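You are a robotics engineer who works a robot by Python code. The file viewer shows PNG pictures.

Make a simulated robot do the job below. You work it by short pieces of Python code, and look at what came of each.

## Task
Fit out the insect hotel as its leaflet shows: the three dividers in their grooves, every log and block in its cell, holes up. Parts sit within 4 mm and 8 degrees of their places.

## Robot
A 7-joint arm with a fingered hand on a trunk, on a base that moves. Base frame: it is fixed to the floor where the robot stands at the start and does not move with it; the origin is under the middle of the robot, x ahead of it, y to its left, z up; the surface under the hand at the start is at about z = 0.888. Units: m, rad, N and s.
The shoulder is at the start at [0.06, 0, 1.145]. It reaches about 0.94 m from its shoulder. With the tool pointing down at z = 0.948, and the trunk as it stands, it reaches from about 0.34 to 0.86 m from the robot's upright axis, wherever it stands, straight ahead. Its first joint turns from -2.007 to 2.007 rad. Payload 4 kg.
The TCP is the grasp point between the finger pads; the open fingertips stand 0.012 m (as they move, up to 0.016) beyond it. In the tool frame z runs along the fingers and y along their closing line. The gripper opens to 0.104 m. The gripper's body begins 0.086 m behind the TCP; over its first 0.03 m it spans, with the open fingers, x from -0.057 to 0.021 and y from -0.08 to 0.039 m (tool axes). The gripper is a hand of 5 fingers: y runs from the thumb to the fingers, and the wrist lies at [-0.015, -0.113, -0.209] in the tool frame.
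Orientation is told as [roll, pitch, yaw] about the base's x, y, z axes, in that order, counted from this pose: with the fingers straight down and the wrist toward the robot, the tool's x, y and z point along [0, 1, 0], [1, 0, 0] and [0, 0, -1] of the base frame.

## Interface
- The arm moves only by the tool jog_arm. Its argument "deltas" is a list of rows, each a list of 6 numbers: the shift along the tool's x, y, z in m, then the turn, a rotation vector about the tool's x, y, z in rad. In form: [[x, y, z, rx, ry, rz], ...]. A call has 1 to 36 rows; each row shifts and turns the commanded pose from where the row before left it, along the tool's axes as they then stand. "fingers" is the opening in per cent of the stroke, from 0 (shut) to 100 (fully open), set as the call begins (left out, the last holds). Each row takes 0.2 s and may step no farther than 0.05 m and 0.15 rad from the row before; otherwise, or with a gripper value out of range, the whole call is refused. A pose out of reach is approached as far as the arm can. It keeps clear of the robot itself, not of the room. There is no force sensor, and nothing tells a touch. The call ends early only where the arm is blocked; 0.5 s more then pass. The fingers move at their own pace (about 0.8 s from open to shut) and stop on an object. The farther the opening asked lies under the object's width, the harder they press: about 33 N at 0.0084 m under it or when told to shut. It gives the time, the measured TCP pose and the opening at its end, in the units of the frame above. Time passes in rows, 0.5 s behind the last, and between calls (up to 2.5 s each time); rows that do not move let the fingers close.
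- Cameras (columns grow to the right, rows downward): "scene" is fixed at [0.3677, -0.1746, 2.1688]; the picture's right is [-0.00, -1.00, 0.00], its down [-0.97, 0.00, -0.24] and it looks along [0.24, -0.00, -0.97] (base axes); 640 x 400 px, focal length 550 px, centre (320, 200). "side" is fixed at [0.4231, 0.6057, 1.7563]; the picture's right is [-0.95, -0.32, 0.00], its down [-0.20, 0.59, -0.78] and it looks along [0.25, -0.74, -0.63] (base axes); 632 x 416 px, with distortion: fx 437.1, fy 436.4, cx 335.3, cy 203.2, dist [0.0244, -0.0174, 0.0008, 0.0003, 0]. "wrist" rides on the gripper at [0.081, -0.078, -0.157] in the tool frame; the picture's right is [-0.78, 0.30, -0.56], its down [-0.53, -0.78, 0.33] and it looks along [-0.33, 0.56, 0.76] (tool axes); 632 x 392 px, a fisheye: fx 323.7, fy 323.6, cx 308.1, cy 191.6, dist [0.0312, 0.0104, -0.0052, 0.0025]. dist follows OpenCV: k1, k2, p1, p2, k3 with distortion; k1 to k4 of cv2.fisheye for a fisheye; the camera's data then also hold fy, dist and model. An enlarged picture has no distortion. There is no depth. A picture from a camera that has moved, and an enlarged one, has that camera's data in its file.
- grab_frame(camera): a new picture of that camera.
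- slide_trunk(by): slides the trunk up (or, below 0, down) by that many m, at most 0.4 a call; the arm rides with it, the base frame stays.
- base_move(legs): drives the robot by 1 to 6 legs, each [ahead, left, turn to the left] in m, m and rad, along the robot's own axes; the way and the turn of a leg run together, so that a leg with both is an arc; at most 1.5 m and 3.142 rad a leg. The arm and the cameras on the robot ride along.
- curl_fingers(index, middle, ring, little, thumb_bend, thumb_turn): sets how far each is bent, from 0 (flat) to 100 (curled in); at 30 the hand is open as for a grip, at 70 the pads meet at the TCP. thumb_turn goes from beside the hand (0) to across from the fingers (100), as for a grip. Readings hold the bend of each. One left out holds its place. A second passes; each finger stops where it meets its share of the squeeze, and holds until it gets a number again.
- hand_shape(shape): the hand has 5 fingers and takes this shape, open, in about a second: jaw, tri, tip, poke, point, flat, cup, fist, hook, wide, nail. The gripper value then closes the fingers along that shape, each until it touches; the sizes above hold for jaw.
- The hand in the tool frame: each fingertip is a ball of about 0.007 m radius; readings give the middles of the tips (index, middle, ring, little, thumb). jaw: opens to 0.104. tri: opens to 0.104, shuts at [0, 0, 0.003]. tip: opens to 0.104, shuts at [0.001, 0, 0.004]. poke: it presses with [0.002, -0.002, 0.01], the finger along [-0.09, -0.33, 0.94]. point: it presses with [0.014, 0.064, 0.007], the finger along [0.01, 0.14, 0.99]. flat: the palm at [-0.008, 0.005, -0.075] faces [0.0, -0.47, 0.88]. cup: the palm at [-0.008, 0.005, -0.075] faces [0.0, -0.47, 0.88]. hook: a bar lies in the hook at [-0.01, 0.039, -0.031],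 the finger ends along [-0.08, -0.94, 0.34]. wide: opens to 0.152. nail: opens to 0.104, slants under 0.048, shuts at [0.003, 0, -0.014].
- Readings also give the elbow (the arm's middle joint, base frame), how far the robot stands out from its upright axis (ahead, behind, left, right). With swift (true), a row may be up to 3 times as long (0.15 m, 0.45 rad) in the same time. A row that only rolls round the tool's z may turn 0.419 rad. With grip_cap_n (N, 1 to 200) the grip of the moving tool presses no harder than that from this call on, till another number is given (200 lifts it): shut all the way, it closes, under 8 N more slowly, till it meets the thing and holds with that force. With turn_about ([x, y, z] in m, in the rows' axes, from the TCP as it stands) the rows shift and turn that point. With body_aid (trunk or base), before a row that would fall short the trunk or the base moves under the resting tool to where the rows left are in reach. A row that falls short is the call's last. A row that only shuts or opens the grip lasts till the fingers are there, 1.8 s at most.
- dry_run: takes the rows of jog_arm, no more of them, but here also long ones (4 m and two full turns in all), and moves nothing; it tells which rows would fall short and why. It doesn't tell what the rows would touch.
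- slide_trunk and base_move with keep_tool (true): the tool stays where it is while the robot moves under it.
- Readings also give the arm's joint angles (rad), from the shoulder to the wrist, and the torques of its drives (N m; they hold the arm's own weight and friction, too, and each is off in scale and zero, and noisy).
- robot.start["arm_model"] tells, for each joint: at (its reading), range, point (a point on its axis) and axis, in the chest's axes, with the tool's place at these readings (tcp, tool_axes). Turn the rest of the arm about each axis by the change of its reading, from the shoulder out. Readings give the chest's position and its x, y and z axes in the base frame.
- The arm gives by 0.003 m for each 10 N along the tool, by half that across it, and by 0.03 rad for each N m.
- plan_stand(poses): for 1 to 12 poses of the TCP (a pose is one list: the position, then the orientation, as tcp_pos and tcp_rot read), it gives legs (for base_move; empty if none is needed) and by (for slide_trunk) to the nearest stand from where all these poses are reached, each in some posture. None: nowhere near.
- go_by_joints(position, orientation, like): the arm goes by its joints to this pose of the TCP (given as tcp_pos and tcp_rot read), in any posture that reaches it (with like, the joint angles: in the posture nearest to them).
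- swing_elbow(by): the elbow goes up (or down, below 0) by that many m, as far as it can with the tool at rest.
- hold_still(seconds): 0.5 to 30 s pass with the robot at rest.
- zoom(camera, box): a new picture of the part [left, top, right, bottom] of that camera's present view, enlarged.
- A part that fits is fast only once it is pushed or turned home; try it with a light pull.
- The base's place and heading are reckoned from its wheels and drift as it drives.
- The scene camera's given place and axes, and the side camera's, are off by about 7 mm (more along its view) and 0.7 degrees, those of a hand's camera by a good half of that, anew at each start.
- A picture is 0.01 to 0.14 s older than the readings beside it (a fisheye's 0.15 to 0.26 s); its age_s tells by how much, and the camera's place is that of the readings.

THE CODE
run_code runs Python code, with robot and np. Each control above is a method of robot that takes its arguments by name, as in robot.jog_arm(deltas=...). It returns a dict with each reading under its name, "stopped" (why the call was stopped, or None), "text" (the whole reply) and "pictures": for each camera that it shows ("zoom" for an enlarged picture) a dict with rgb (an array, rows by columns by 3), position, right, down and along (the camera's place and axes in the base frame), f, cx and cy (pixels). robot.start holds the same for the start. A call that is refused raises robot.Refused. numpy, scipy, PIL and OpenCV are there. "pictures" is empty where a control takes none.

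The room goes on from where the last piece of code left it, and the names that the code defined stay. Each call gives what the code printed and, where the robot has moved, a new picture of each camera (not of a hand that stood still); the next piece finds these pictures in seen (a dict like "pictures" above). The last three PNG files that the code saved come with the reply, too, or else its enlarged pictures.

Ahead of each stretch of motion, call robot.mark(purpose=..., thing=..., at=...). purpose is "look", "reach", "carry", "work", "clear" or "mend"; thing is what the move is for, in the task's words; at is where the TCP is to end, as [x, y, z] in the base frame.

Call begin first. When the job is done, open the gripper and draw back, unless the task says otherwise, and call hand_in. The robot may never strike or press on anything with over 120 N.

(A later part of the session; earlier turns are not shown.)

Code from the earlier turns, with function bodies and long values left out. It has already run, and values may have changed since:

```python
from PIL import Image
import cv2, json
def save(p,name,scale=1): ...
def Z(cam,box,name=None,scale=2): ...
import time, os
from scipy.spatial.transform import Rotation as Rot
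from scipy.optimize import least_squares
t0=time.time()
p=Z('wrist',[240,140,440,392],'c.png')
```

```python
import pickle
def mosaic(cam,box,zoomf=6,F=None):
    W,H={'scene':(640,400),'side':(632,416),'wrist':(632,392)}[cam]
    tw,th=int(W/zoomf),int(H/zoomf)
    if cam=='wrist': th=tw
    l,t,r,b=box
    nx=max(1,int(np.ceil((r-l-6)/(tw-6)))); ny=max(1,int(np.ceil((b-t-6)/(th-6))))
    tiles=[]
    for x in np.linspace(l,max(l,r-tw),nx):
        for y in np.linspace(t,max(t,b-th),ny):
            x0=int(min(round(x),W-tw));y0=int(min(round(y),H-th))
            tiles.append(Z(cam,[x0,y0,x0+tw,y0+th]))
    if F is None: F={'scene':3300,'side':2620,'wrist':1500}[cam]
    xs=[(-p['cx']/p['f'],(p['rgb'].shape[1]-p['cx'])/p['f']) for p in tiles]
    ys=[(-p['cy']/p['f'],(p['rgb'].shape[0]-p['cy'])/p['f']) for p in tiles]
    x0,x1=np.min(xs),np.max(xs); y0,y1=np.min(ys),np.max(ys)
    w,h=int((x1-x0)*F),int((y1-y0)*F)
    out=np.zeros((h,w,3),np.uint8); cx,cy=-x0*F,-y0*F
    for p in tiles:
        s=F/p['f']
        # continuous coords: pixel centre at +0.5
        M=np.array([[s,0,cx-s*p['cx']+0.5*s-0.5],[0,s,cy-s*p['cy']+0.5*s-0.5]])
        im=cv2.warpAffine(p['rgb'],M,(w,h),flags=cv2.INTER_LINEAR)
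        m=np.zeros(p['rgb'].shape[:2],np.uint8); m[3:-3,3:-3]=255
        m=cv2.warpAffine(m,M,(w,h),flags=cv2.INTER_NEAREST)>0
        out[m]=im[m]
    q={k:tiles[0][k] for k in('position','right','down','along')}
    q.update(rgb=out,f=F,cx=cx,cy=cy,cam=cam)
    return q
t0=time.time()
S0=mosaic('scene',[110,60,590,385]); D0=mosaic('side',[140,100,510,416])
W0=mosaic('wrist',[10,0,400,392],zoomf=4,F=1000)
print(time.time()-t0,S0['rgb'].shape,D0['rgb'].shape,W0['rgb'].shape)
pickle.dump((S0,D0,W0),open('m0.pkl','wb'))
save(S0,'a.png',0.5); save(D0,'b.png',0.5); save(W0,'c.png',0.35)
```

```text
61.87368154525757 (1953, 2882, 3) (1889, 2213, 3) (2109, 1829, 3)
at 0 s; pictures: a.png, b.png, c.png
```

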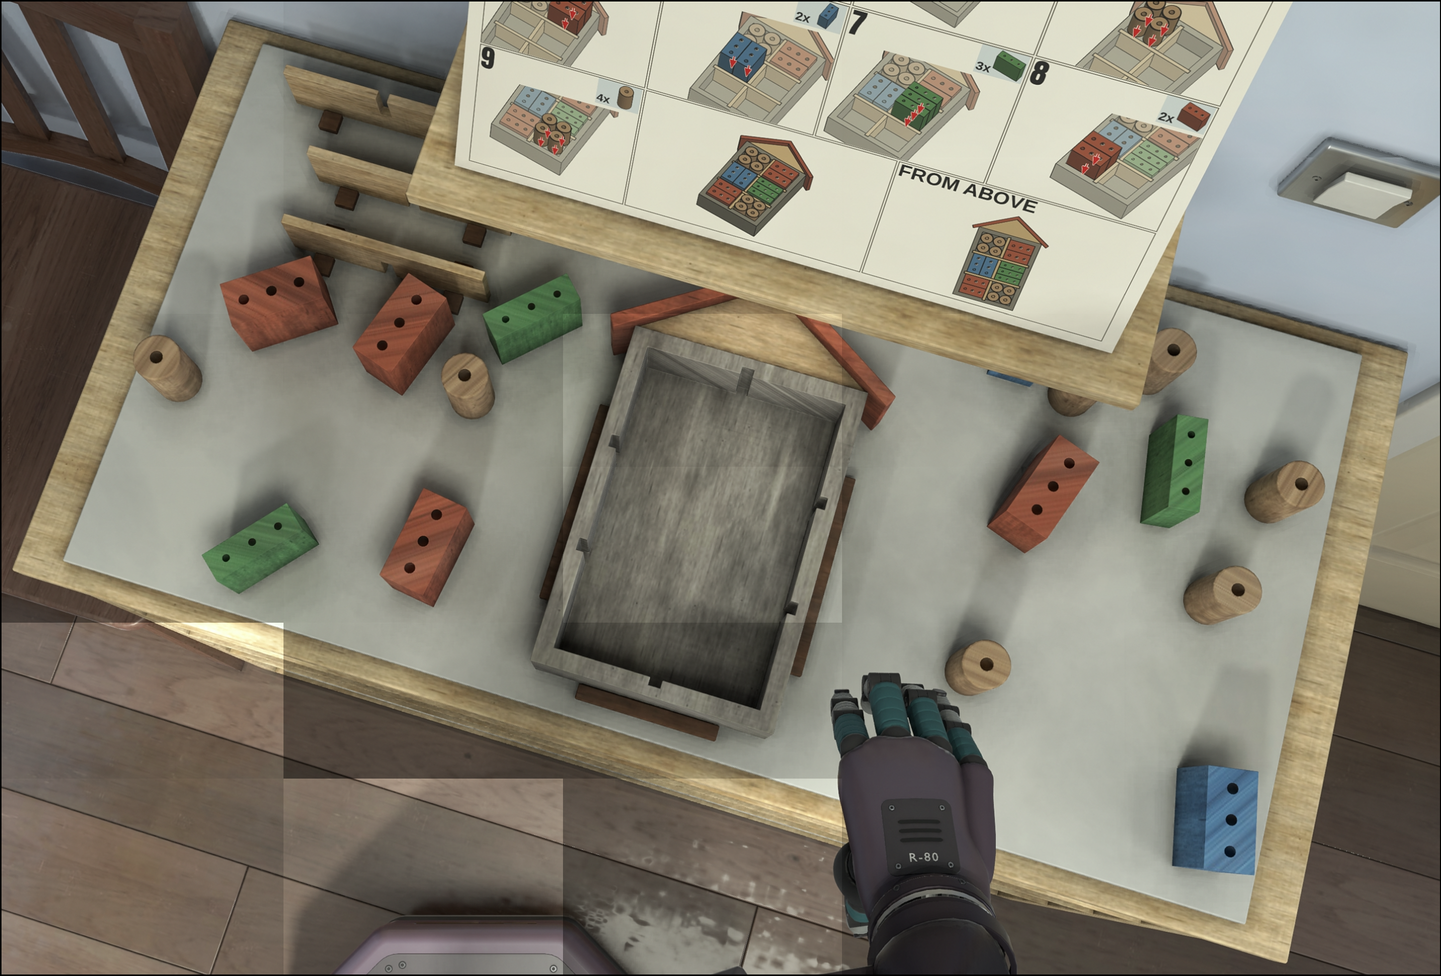

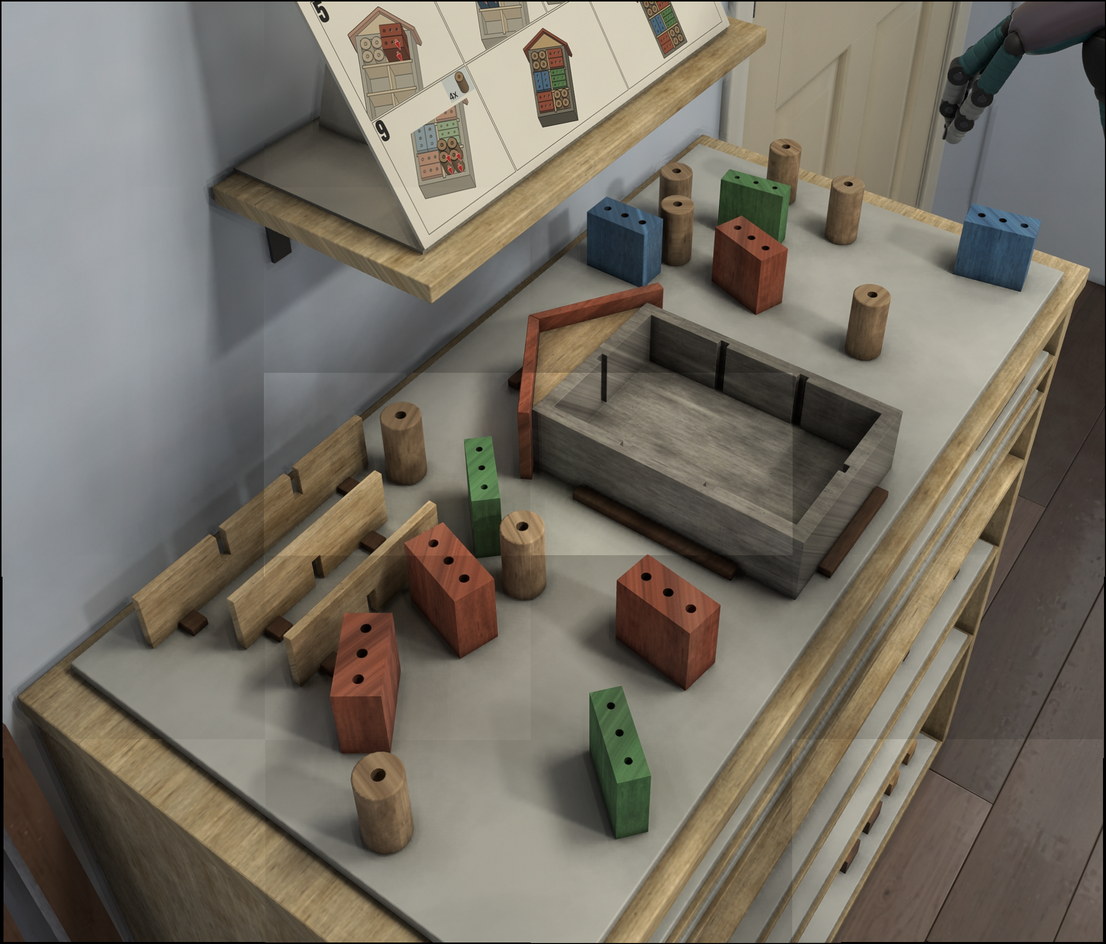

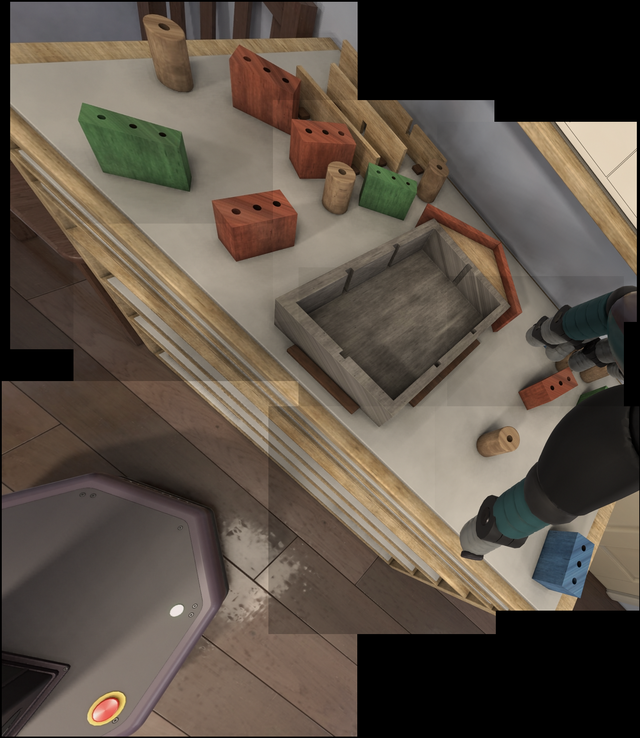

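```python
def hole(p,uv,r=26,dbg=None):
    g=p['rgb'].astype(float).max(2)
    u,v=uv
    for it in range(2):
        x0,y0=int(u)-r,int(v)-r
        w=cv2.GaussianBlur(g[y0:y0+2*r+1,x0:x0+2*r+1],(0,0),0.8)
        bg=np.median(w); c=w[r-4:r+5,r-4:r+5]; lo=np.median(c) if it else c.min()
        hi_in=np.percentile(c,90) if it else lo
        th=(bg+max(lo,hi_in*0.9))/2
        m=(w<th).astype(np.uint8)
        m=cv2.morphologyEx(m,cv2.MORPH_OPEN,np.ones((3,3),np.uint8))
        n,lab,st,cen=cv2.connectedComponentsWithStats(m)
        d=[np.hypot(*(cen[i]-r))+ (100 if st[i,4]<20 else 0) for i in range(1,n)]
        i=1+int(np.argmin(d))
        cnt=cv2.findContours((lab==i).astype(np.uint8),cv2.RETR_EXTERNAL,cv2.CHAIN_APPROX_NONE)[0][0]
        hull=cv2.convexHull(cnt); M=cv2.moments(hull)
        u,v=x0+M['m10']/M['m00']+0.5,y0+M['m01']/M['m00']+0.5
    if dbg is not None:
        c=p['rgb'][y0:y0+2*r+1,x0:x0+2*r+1].copy(); c=cv2.resize(c,(106,106),interpolation=cv2.INTER_CUBIC); s=106/(2*r+1)
        cv2.polylines(c,[((hull+0.5)*s).astype(np.int32)],True,(255,255,0),1); dbg.append(c)
    return np.array([u,v])
def sheet(ims,n=12):
    ims=list(ims)
    while len(ims)%n: ims.append(np.zeros_like(ims[0]))
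    return np.vstack([np.hstack(ims[i:i+n]) for i in range(0,len(ims),n)])
sS={'LA':[(156,357)],'LB':[(464,375)],'LD':[(987,664)],'LE':[(1238,590)],'LF':[(1301,484)],'LG':[(1174,350)],
'RA':[(244,299),(271,290),(299,282)],'RB':[(382,345),(399,322),(416,300)],'RC':[(410,568),(423,541),(436,514)],'RD':[(1037,509),(1053,486),(1069,463)],
'GA':[(226,558),(252,542),(278,526)],'GB':[(505,319),(531,306),(557,294)],'GC':[(1186,491),(1188,462),(1191,434)],'BA':[(1230,852),(1231,820),(1233,789)]}
sD={'LA':[(378,775)],'LB':[(522,526)],'LC':[(401,414)],'LD':[(873,294)],'LE':[(848,183)],'LF':[(785,146)],'LG':[(677,171)],'LH':[(678,204)],
'RA':[(358,679),(362,653),(366,628)],'RB':[(464,578),(448,560),(433,543)],'RC':[(691,608),(668,592),(646,576)],'RD':[(765,248),(751,237),(738,228)],
'GA':[(628,761),(619,733),(611,705)],'GB':[(484,487),(482,468),(479,449)],'GC':[(774,187),(756,182),(738,177)],'BA':[(1023,224),(1002,219),(982,214)],'BB':[(642,222),(625,215),(608,208)]}
sW={'LA':[(164,25)],'LB':[(342,172)],'LC':[(438,164)],'LD':[(510,438)],
'RA':[(249,61),(266,70),(281,78)],'RB':[(310,131),(325,132),(337,134)],'RC':[(236,211),(257,207),(276,203)],'RD':[(552,388),(560,383),(568,379)],
'GA':[(101,117),(133,126),(163,134)],'GB':[(378,172),(393,178),(407,184)],'BA':[(575,579),(579,564),(584,548)]}
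obs={}
dbg=[]
for nm,p,s,k in(('S',S0,sS,2),('D',D0,sD,2),('W',W0,sW,1/0.35)):
    for o,l in s.items():
        for i,uv in enumerate(l):
            uv=hole(p,np.array(uv)*k,r=26 if nm!='D' else 22,dbg=dbg)
            obs[(nm,o+str(i))]=np.array([(uv[0]-p['cx'])/p['f'],(uv[1]-p['cy'])/p['f']])
save(sheet(dbg),'a.png')
```

```text
at 0 s; pictures: a.png
```

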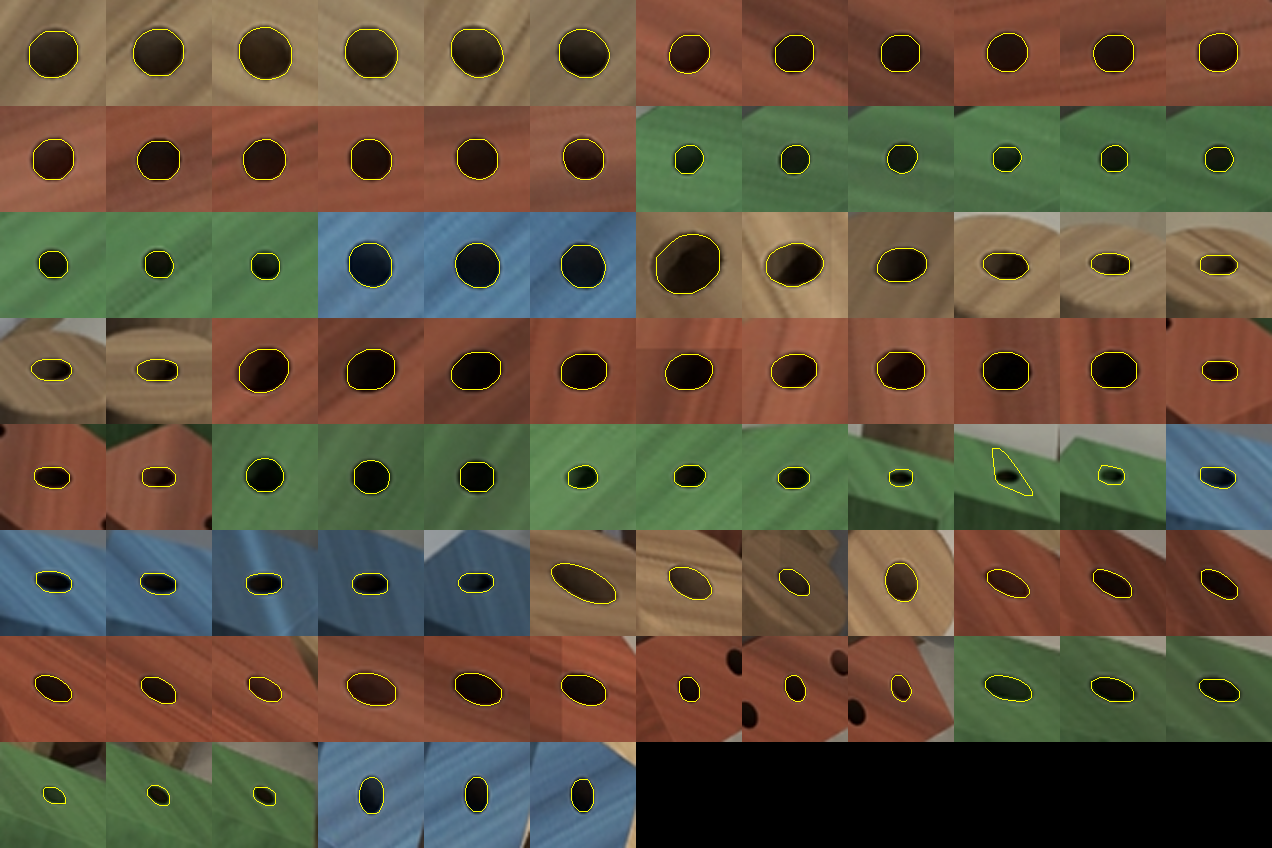

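```python
obs.pop(('D','GC1'),None); obs.pop(('D','GC2'),None)
def camR(p):
    R=np.array([p['right'],p['down'],p['along']]).T
    u,s,vt=np.linalg.svd(R); return u@vt
nom={'S':(np.array(S0['position']),camR(S0)),'D':(np.array(D0['position']),camR(D0)),'W':(np.array(W0['position']),camR(W0))}
def projn(C,X):
    q=(np.asarray(X)-C[0])@C[1]; return q[...,:2]/q[...,2:]
def rayz(C,n,z):
    d=C[1]@np.array([n[0],n[1],1.]); return C[0]+d*(z-C[0][2])/d[2]
def tri(Cs,ns):
    A=np.zeros((3,3));b=np.zeros(3)
    for C,n in zip(Cs,ns):
        d=C[1]@np.array([n[0],n[1],1.]); d/=np.linalg.norm(d); P=np.eye(3)-np.outer(d,d); A+=P;b+=P@C[0]
    X=np.linalg.solve(A,b)
    e=[np.linalg.norm(projn(C,X)-n)*np.linalg.norm(X-C[0]) for C,n in zip(Cs,ns)]
    return X,np.array(e)
names=sorted({k[1] for k in obs})
X0=np.array([rayz(nom['S'],obs[('S',n)],0.96) if ('S',n) in obs else rayz(nom['D'],obs[('D',n)],0.96) for n in names])
FF={'S':3300,'D':2620,'W':1000}
def unpack(x):
    C={}
    for i,c in enumerate('SDW'):
        C[c]=(nom[c][0]+x[6*i:6*i+3],Rot.from_rotvec(x[6*i+3:6*i+6]).as_matrix()@nom[c][1])
    zt=dict(zip('LRGB',x[18:22]))
    P={n:np.array([x[22+2*i],x[23+2*i],zt[n[0]]]) for i,n in enumerate(names)}
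    return C,P,zt
def res(x):
    C,P,zt=unpack(x); r=[]
    for (c,n),o in obs.items(): r+=list((projn(C[c],P[n])-o)*FF[c]/0.5)
    for i,c in enumerate('SDW'):
        k=0.6 if c=='W' else 1
        r+=list(x[6*i:6*i+3]/(0.005*k))+list(x[6*i+3:6*i+6]/(0.007*k))
    return np.array(r)
x=np.r_[np.zeros(18),[0.96]*4,X0[:,:2].ravel()]
sol=least_squares(res,x,loss='soft_l1'); CAM,P,zt=unpack(sol.x)
print(sol.x[:18].reshape(3,6),zt,np.sqrt(np.mean(sol.fun[:-18]**2))*0.5)
for n in names: print(n,P[n])
```

```text
[[-0.0012  0.0041  0.0086 -0.0026  0.0005  0.0023]
 [ 0.0041 -0.0048 -0.0036 -0.0005 -0.0027 -0.0011]
 [-0.0007  0.0001 -0.0005  0.0009  0.0032  0.0016]] {'L': np.float64(0.9730910918017858), 'R': np.float64(0.9730575943309103), 'G': np.float64(0.9730756486994763), 'B': np.float64(0.9732025952787509)} 0.10007888449850516
BA0 [ 0.3479 -0.5973  0.9732]
BA1 [ 0.3698 -0.6001  0.9732]
BA2 [ 0.3916 -0.603   0.9732]
BB0 [ 0.7251 -0.4795  0.9732]
BB1 [ 0.7461 -0.486   0.9732]
BB2 [ 0.7668 -0.4925  0.9732]
GA0 [0.5567 0.1243 0.9731]
GA1 [0.5686 0.1058 0.9731]
GA2 [0.5805 0.0873 0.9731]
GB0 [ 0.7407 -0.0779  0.9731]
GB1 [ 0.751  -0.0975  0.9731]
GB2 [ 0.761  -0.117   0.9731]
GC0 [ 0.6077 -0.5866  0.9731]
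GC1 [ 0.6294 -0.5905  0.9731]
GC2 [ 0.651  -0.5942  0.9731]
LA0 [0.7103 0.1862 0.9731]
LB0 [ 0.6964 -0.0477  0.9731]
LC0 [ 0.8413 -0.1345  0.9731]
LD0 [ 0.4794 -0.432   0.9731]
LE0 [ 0.5339 -0.6193  0.9731]
LF0 [ 0.6131 -0.6735  0.9731]
LG0 [ 0.7171 -0.5862  0.9731]
LH0 [ 0.699  -0.524   0.9731]
RA0 [0.7561 0.1225 0.9731]
RA1 [0.7634 0.1017 0.9731]
RA2 [0.7703 0.0809 0.9731]
RB0 [0.7199 0.0153 0.9731]
RB1 [0.738  0.0029 0.9731]
RB2 [ 0.7562 -0.0095  0.9731]
RC0 [ 0.5494 -0.0111  0.9731]
RC1 [ 0.5694 -0.0204  0.9731]
RC2 [ 0.5893 -0.0296  0.9731]
RD0 [ 0.5937 -0.4751  0.9731]
RD1 [ 0.6114 -0.4882  0.9731]
RD2 [ 0.6287 -0.5013  0.9731]
at 0 s; pictures: none, as the robot has not moved
```

```python
IM={'S':S0,'D':D0,'W':W0}
def nrm(p,uv): return np.array([(uv[0]-p['cx'])/p['f'],(uv[1]-p['cy'])/p['f']])
def pix(p,C,X):
    n=projn(C,X); return n*p['f']+np.array([p['cx'],p['cy']])
def T2(**k):
    return tri([CAM[c] for c in k],[nrm(IM[c],np.array(v)*({'S':2,'D':2,'W':1/0.35}[c])) for c,v in k.items()])
for nm,k in {'hotel rim out FL':dict(S=(532,655),D=(803,529)),'hotel rim out FR':dict(S=(770,729),D=(902,411)),'rim out BL':dict(S=(637,326),D=(533,410)),'rim out BR':dict(S=(867,393),D=(647,303)),
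 'rim in FL':dict(S=(556,645),D=(797,512)),'rim in FR':dict(S=(758,707),D=(881,414)),'in BL':dict(S=(649,345),D=(555,407)),'in BR':dict(S=(845,404),D=(651,316)),
 'shelf L':dict(S=(409,199),D=(431,288)),'shelf R':dict(S=(1137,405),D=(767,29)),'mat BL':dict(S=(265,44),D=(72,664)),'mat FR':dict(S=(1245,922),D=(1064,273)),'mat BR':dict(S=(1361,354),D=(698,144)),
 'tab FR':dict(S=(1287,962),D=(1089,266)),'tab BL':dict(S=(231,18),D=(18,700)),'leaf L':dict(S=(455,165),D=(425,250)),'leaf R':dict(S=(1111,352),D=(729,27)),
 'long L':dict(S=(284,69),D=(136,598)),'sh1 L':dict(S=(308,149),D=(231,599)),'sh2 L':dict(S=(283,219),D=(287,637)),'sh2 R':dict(S=(485,275),D=(434,503)),
 'RC bottom':dict(S=(433,606),D=(685,689))}.items():
    print(nm,*T2(**k))
```

```text
hotel rim out FL [ 0.4849 -0.1027  0.9863] [0.0001 0.0001]
hotel rim out FR [ 0.4318 -0.2735  0.9754] [0.0015 0.0015]
rim out BL [ 0.7359 -0.1782  0.9716] [0.0002 0.0002]
rim out BR [ 0.6831 -0.3518  0.973 ] [0.0001 0.0001]
rim in FL [ 0.4925 -0.1198  0.985 ] [0.0004 0.0004]
rim in FR [ 0.448  -0.2653  0.9742] [0.0009 0.0009]
in BL [ 0.7197 -0.1874  0.9722] [0.0011 0.0011]
in BR [ 0.6745 -0.3351  0.9721] [0.0003 0.0003]
shelf L [ 0.7481 -0.0338  1.2081] [0.0017 0.0016]
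shelf R [ 0.6138 -0.4794  1.2102] [0.0003 0.0003]
mat BL [1.0056 0.135  0.9003] [0.0003 0.0004]
mat FR [ 0.2958 -0.6294  0.9017] [0.0011 0.0011]
mat BR [ 0.7349 -0.7611  0.9025] [0.0001 0.0001]
tab FR [ 0.2683 -0.6605  0.8951] [0.0003 0.0003]
tab BL [1.036  0.1686 0.8859] [0.0014 0.0015]
leaf L [ 0.7661 -0.0632  1.2162] [0.0003 0.0003]
leaf R [ 0.6459 -0.4647  1.2142] [0.0002 0.0001]
long L [0.9523 0.1036 0.9639] [0. 0.]
sh1 L [0.8841 0.0813 0.9631] [0.0001 0.0001]
sh2 L [0.8267 0.0985 0.9618] [0.0006 0.0007]
sh2 R [ 0.78   -0.0604  0.9596] [0.001 0.001]
RC bottom [ 0.5431 -0.0162  0.8661] [0.0077 0.008 ]
at 0 s; pictures: none, as the robot has not moved
```

```python
from PIL import ImageDraw
TH=np.radians(-17.0)
def Rz(a): return np.array([[np.cos(a),-np.sin(a),0],[np.sin(a),np.cos(a),0],[0,0,1]])
def h2w(q): return np.asarray(q)@Rz(TH).T
def w2h(X): return np.asarray(X)@Rz(TH)
def sample(p,C,X):
    uv=pix(p,C,X)-0.5
    return cv2.remap(p['rgb'],uv[...,0].astype(np.float32),uv[...,1].astype(np.float32),cv2.INTER_CUBIC)
def ortho(p,C,z,ur,vr,s=4000,grid=0.01,gain=1.0,lines=False):
    us=ur[1]-(np.arange(int((ur[1]-ur[0])*s))+0.5)/s; vs=vr[1]-(np.arange(int((vr[1]-vr[0])*s))+0.5)/s
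    U,V=np.meshgrid(us,vs,indexing='ij')
    im=sample(p,C,h2w(np.stack([U,V,U*0+z],-1)))
    im=Image.fromarray(np.clip(im*float(gain),0,255).astype(np.uint8)); d=ImageDraw.Draw(im)
    if grid:
        for u in np.arange(np.ceil(ur[0]/grid)*grid,ur[1],grid):
            y=(ur[1]-u)*s; d.line([(0,y),(im.width if lines else 8,y)],fill=(255,255,0)); d.text((10,y-5),'%d'%round(u*1000),fill=(255,255,0))
        for v in np.arange(np.ceil(vr[0]/grid)*grid,vr[1],grid):
            x=(vr[1]-v)*s; d.line([(x,0),(x,im.height if lines else 8)],fill=(255,255,0)); d.text((x-10,10),'%d'%round(v*1000),fill=(255,255,0))
    return np.array(im)
for c,n in zip('SDW','abc'):
    save(ortho(IM[c],CAM[c],0.973,(0.48,0.78),(-0.15,0.06),gain=1.4),n+'.png')
```

```text
at 0 s; pictures: a.png, b.png, c.png
```

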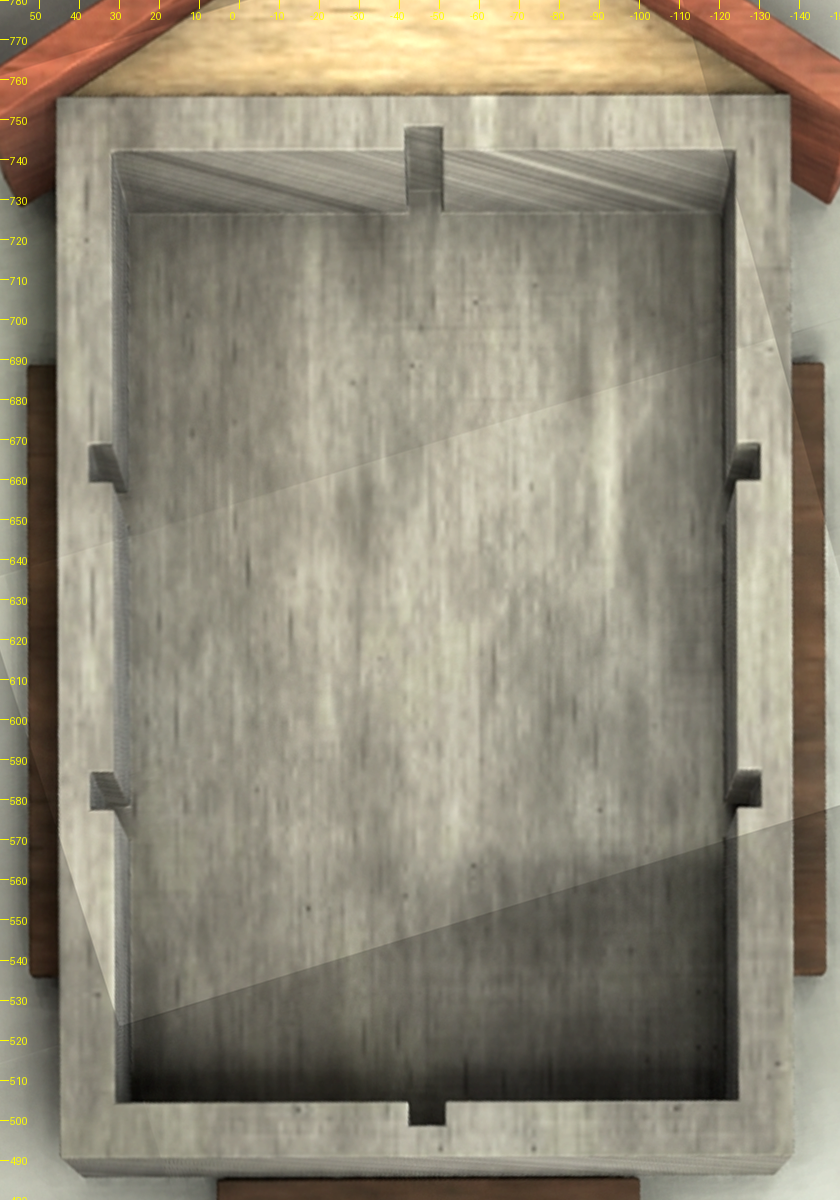

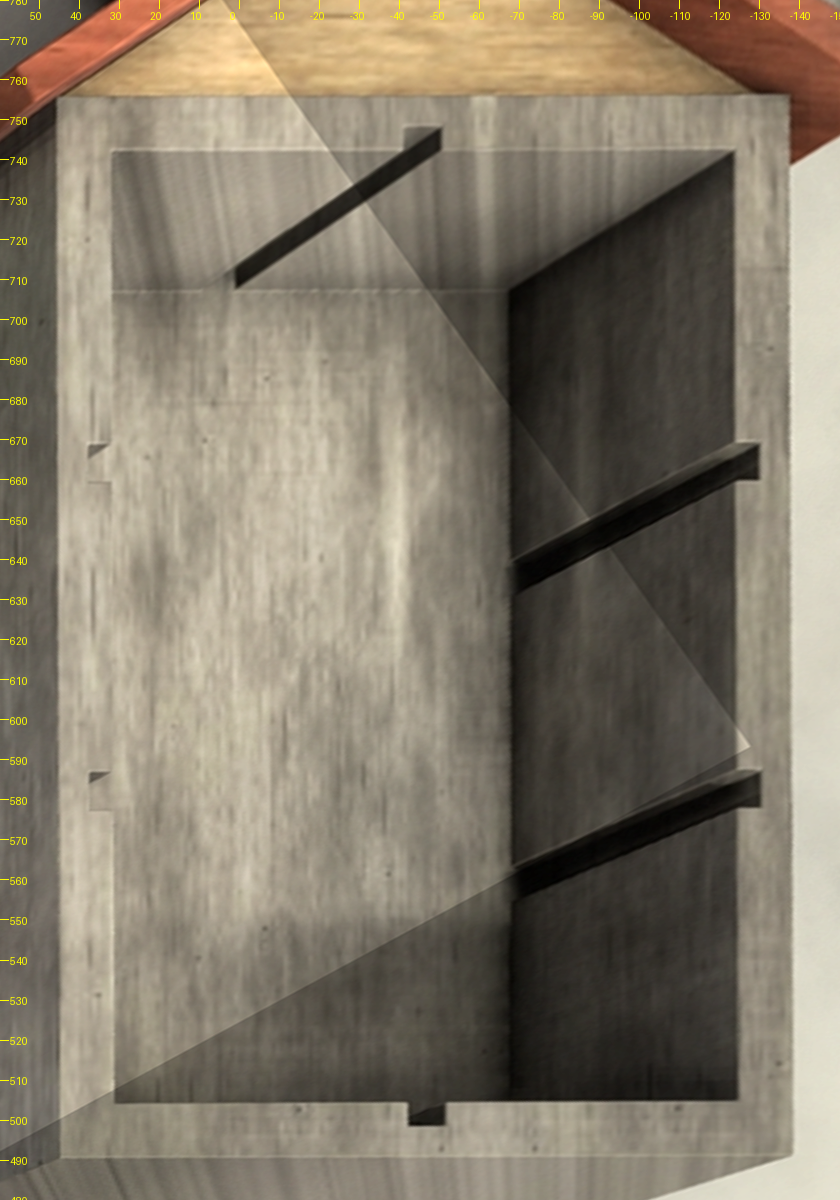

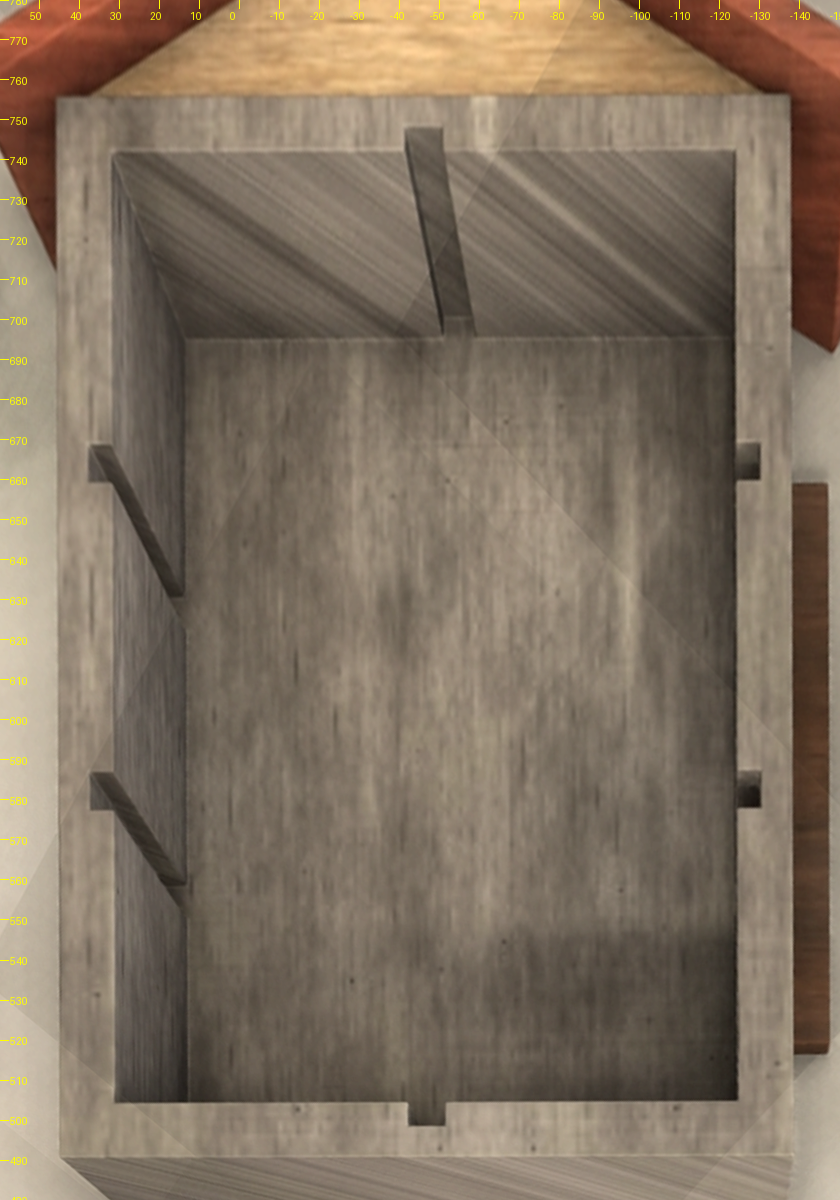

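```python
TH=np.radians(-16.8)
def plane_view(p,C,o,ex,ey,xr,yr,s=6000,grid=0.01,gain=1.3):
    # image x along ex, image up along ey ; o world origin
    xs=xr[0]+(np.arange(int((xr[1]-xr[0])*s))+0.5)/s; ys=yr[1]-(np.arange(int((yr[1]-yr[0])*s))+0.5)/s
    Xg,Yg=np.meshgrid(xs,ys)
    im=sample(p,C,np.asarray(o)+Xg[...,None]*np.asarray(ex)+Yg[...,None]*np.asarray(ey))
    im=Image.fromarray(np.clip(im*float(gain),0,255).astype(np.uint8)); d=ImageDraw.Draw(im)
    for x in np.arange(np.ceil(xr[0]/grid)*grid,xr[1],grid):
        a=(x-xr[0])*s; d.line([(a,0),(a,8)],fill=(255,255,0)); d.text((a-8,10),'%d'%round(x*1000),fill=(255,255,0))
    for y in np.arange(np.ceil(yr[0]/grid)*grid,yr[1],grid):
        a=(yr[1]-y)*s; d.line([(0,a),(8,a)],fill=(255,255,0)); d.text((10,a-5),'%d'%round(y*1000),fill=(255,255,0))
    return np.array(im)
ims=[]
for o in['RC','RD','GA','GC','BA','LD']:
    if o[0]=='L': c=P[o+'0']; ex=np.array([1.,0,0])
    else: c=P[o+'1']; ex=P[o+'2']-P[o+'0']; ex[2]=0; ex/=np.linalg.norm(ex)
    ims.append(plane_view(S0,CAM['S'],c,ex,np.cross([0,0,1],ex),(-0.05,0.05),(-0.03,0.03)))
save(sheet(ims,2),'a.png')
save(np.vstack([ortho(IM[c],CAM[c],0.961,(0.75,0.90),(0.10,0.40),gain=1.4) for c in 'SD']),'b.png')
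save(D0['rgb'][800:1400,230:930],'c.png',2)
```

```text
at 0 s; pictures: a.png, b.png, c.png
```

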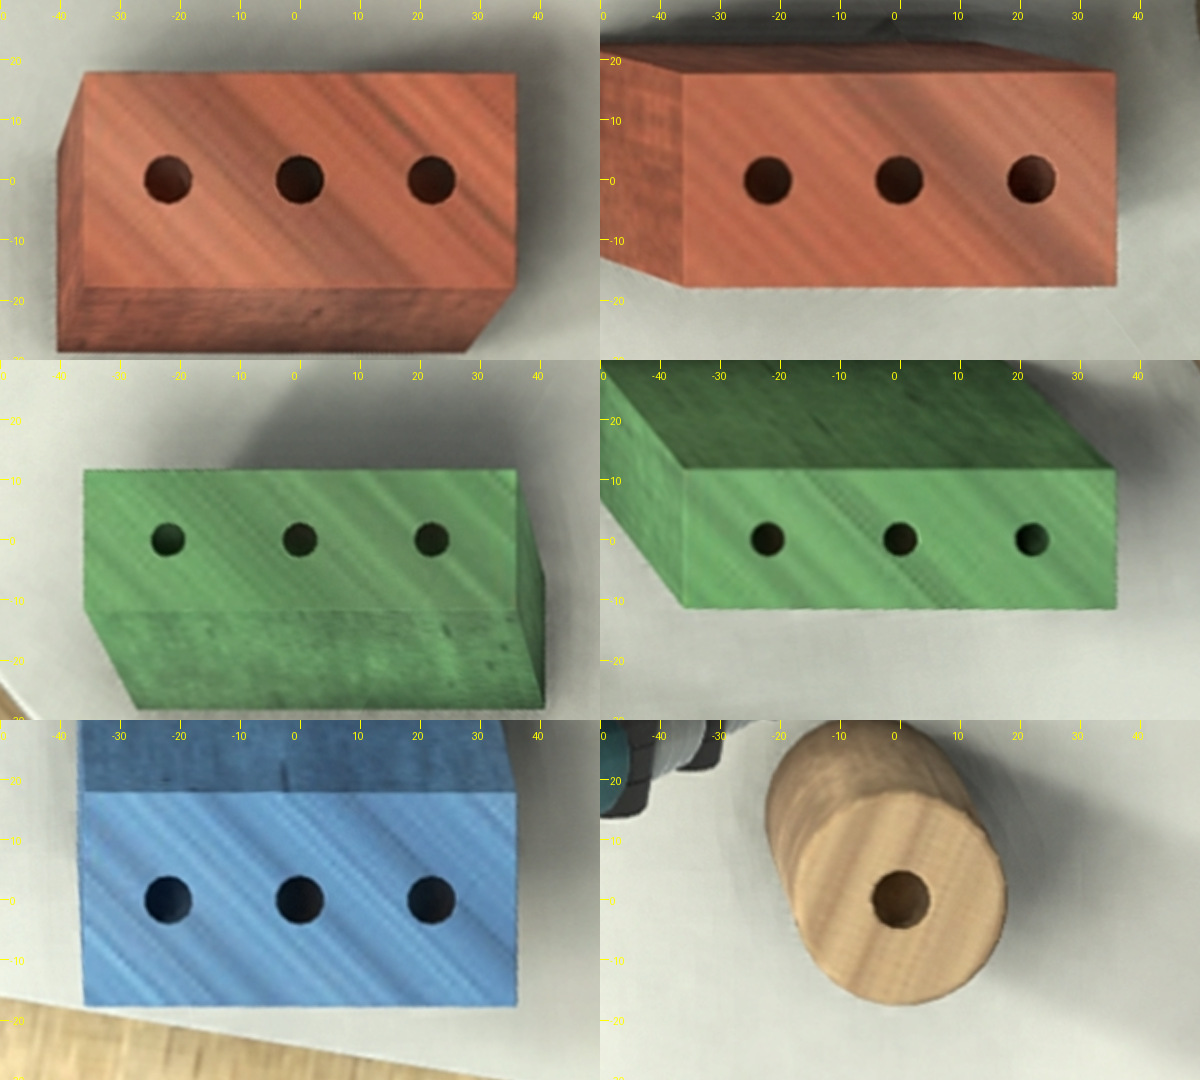

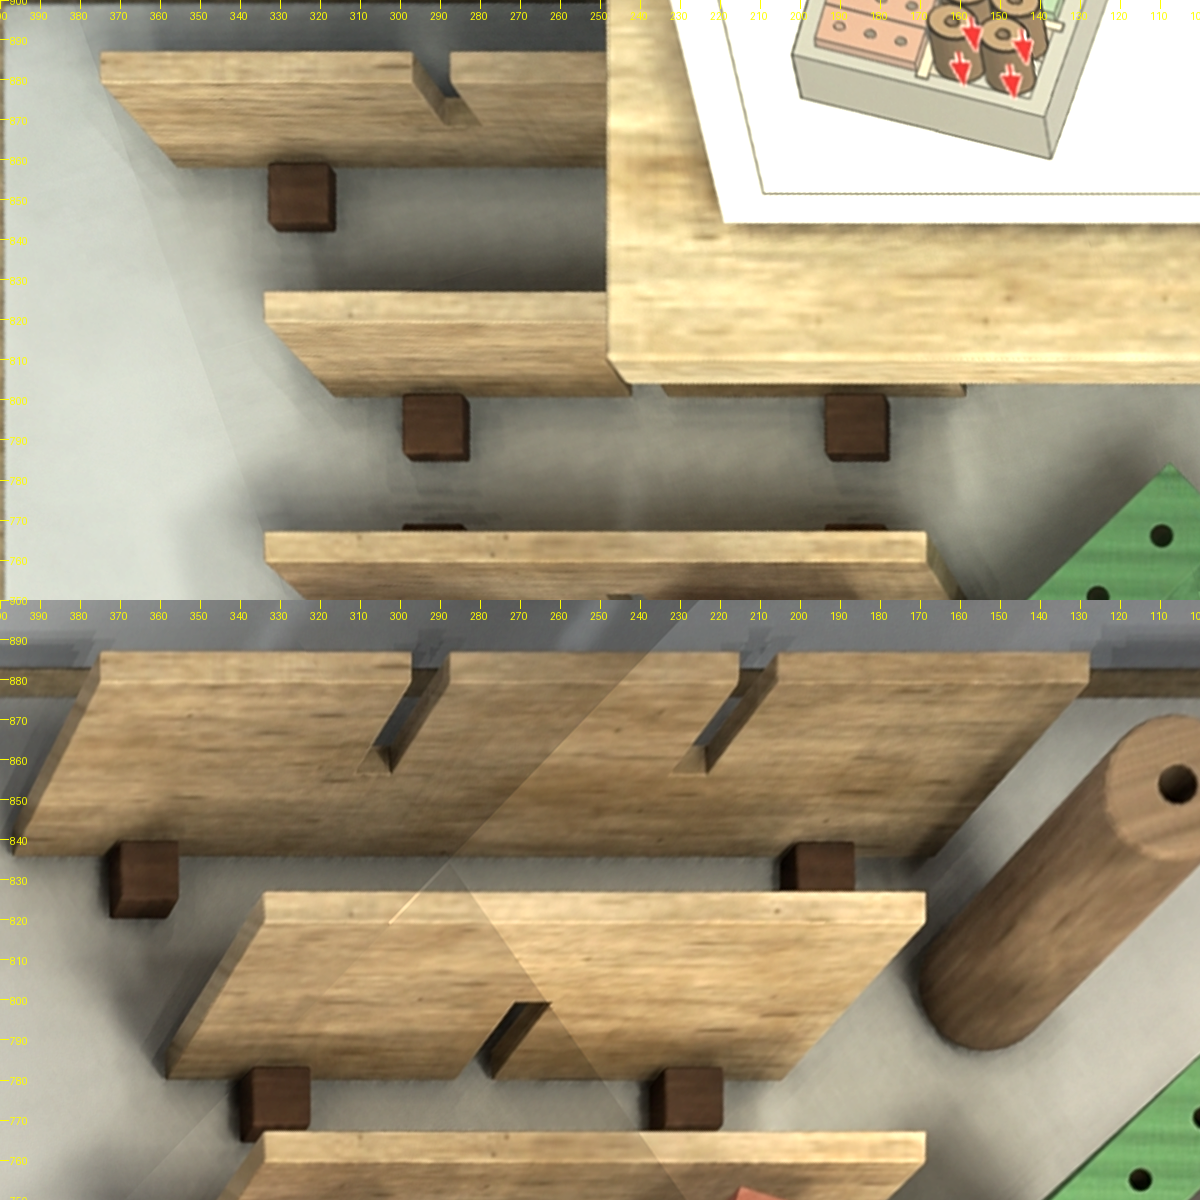

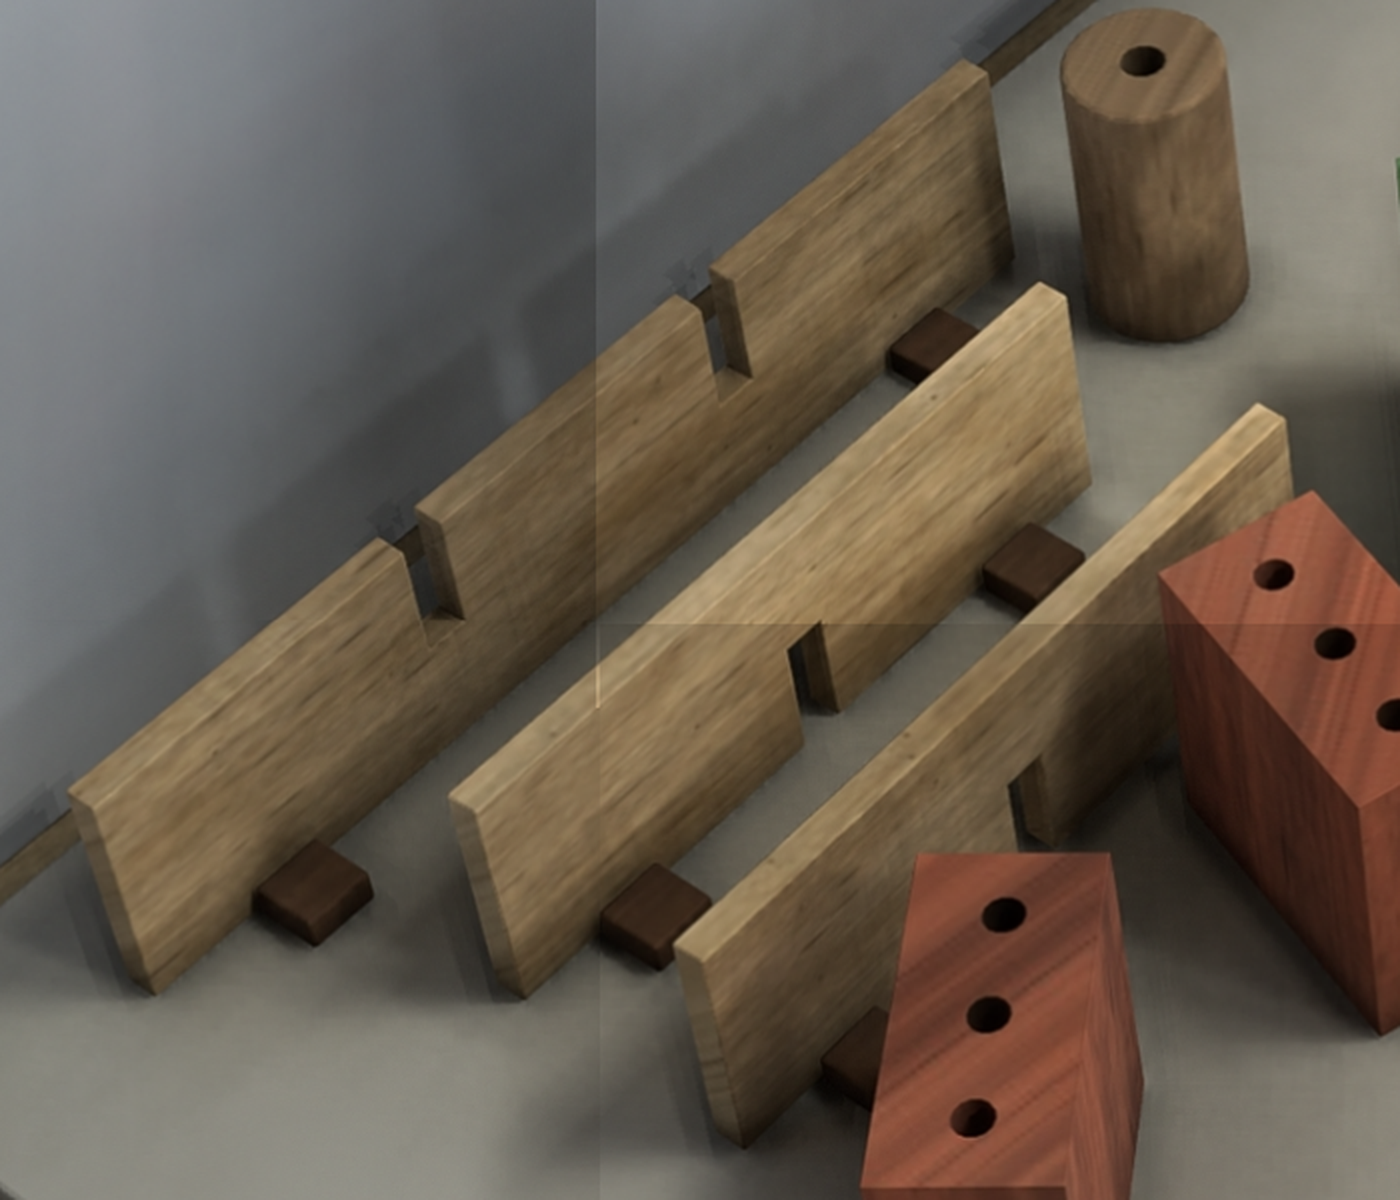

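```python
R0=np.array([[0,1,0],[1,0,0],[0,0,-1.]]).T
def rpy2R(r): return Rot.from_euler('xyz',r).as_matrix()@R0
def R2rpy(R): return Rot.from_matrix(R@R0.T).as_euler('xyz')
am=robot.start['arm_model']; Q0=np.array(am['at']); AX=np.array(am['axis']); AX/=np.linalg.norm(AX,axis=1)[:,None]; PT=np.array(am['point']); RG=np.array(am['range'])
TA=np.array(am['tool_axes']).T
def fk(q,chest=np.array([0.0004,-0.0006,1.1448]),Rc=np.eye(3),pts=False):
    R=np.eye(3); t=np.zeros(3); L=[]; A=[]
    for i in range(7):
        L.append(R@PT[i]+t); A.append(R@AX[i])
        Ri=Rot.from_rotvec(AX[i]*(q[i]-Q0[i])).as_matrix()
        t=t+R@(PT[i]-Ri@PT[i]); R=R@Ri
    p=chest+Rc@(R@np.array(am['tcp'])+t); Rt=Rc@R@TA
    if pts: return p,Rt,chest+np.array(L)@Rc.T,np.array(A)@Rc.T
    return p,Rt
p,Rt,L,A=fk(robot.start['joint angles'],pts=True); print(p,Rt,L); print((L-p)@Rt, A@Rt)
def overlay(p,C,pts,col=(255,255,0),r=3,im=None,lab=None):
    im=Image.fromarray(p['rgb'].copy() if im is None else im); d=ImageDraw.Draw(im)
    for i,X in enumerate(pts):
        u,v=pix(p,C,X); d.ellipse([u-r,v-r,u+r,v+r],outline=col)
        if lab: d.text((u+r,v),str(lab[i]),fill=col)
    return np.array(im)
tp=np.array(robot.start['tcp_pos']); Rt=rpy2R(robot.start['tcp_rot'])
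tips=tp+np.array(robot.start['fingertips'])@Rt.T
pts=list(tips)+[tp,tp+Rt@[-0.015,-0.113,-0.209],tp+Rt@[0.081,-0.078,-0.157]]+list(L[3:])
pD=Z('side',[440,20,632,170]); save(overlay(pD,CAM['D'],pts),'a.png',2)
pS=Z('scene',[330,275,500,400]); save(overlay(pS,CAM['S'],pts),'b.png',2)
pW=Z('wrist',[240,140,440,392]); save(overlay(pW,CAM['W'],pts[:6]),'c.png',1.5)
```

```text
[ 0.3746 -0.2991  1.2416] [[-0.0001  1.      0.0012]
 [ 1.      0.0001 -0.0009]
 [-0.0009  0.0012 -1.    ]] [[ 0.0598 -0.0005  1.0449]
 [ 0.0598 -0.0005  1.1449]
 [ 0.0646 -0.0063  1.2497]
 [ 0.0761 -0.0198  1.494 ]
 [ 0.1352 -0.114   1.4802]
 [ 0.2609 -0.314   1.4507]
 [ 0.303  -0.314   1.3948]]
[[ 0.2988 -0.315   0.196 ]
 [ 0.2987 -0.3149  0.096 ]
 [ 0.2928 -0.31   -0.0088]
 [ 0.2791 -0.2982 -0.2531]
 [ 0.1849 -0.2391 -0.2391]
 [-0.015  -0.1135 -0.2093]
 [-0.015  -0.0714 -0.1533]] [[ 0.0008 -0.0006  1.    ]
 [ 0.6478  0.7618 -0.0001]
 [-0.0563  0.0479 -0.9973]
 [ 0.533   0.846   0.0105]
 [-0.8401  0.5277  0.1251]
 [ 0.381   0.7384 -0.5564]
 [-0.      0.6018  0.7986]]
at 0 s; pictures: a.png, b.png, c.png
```

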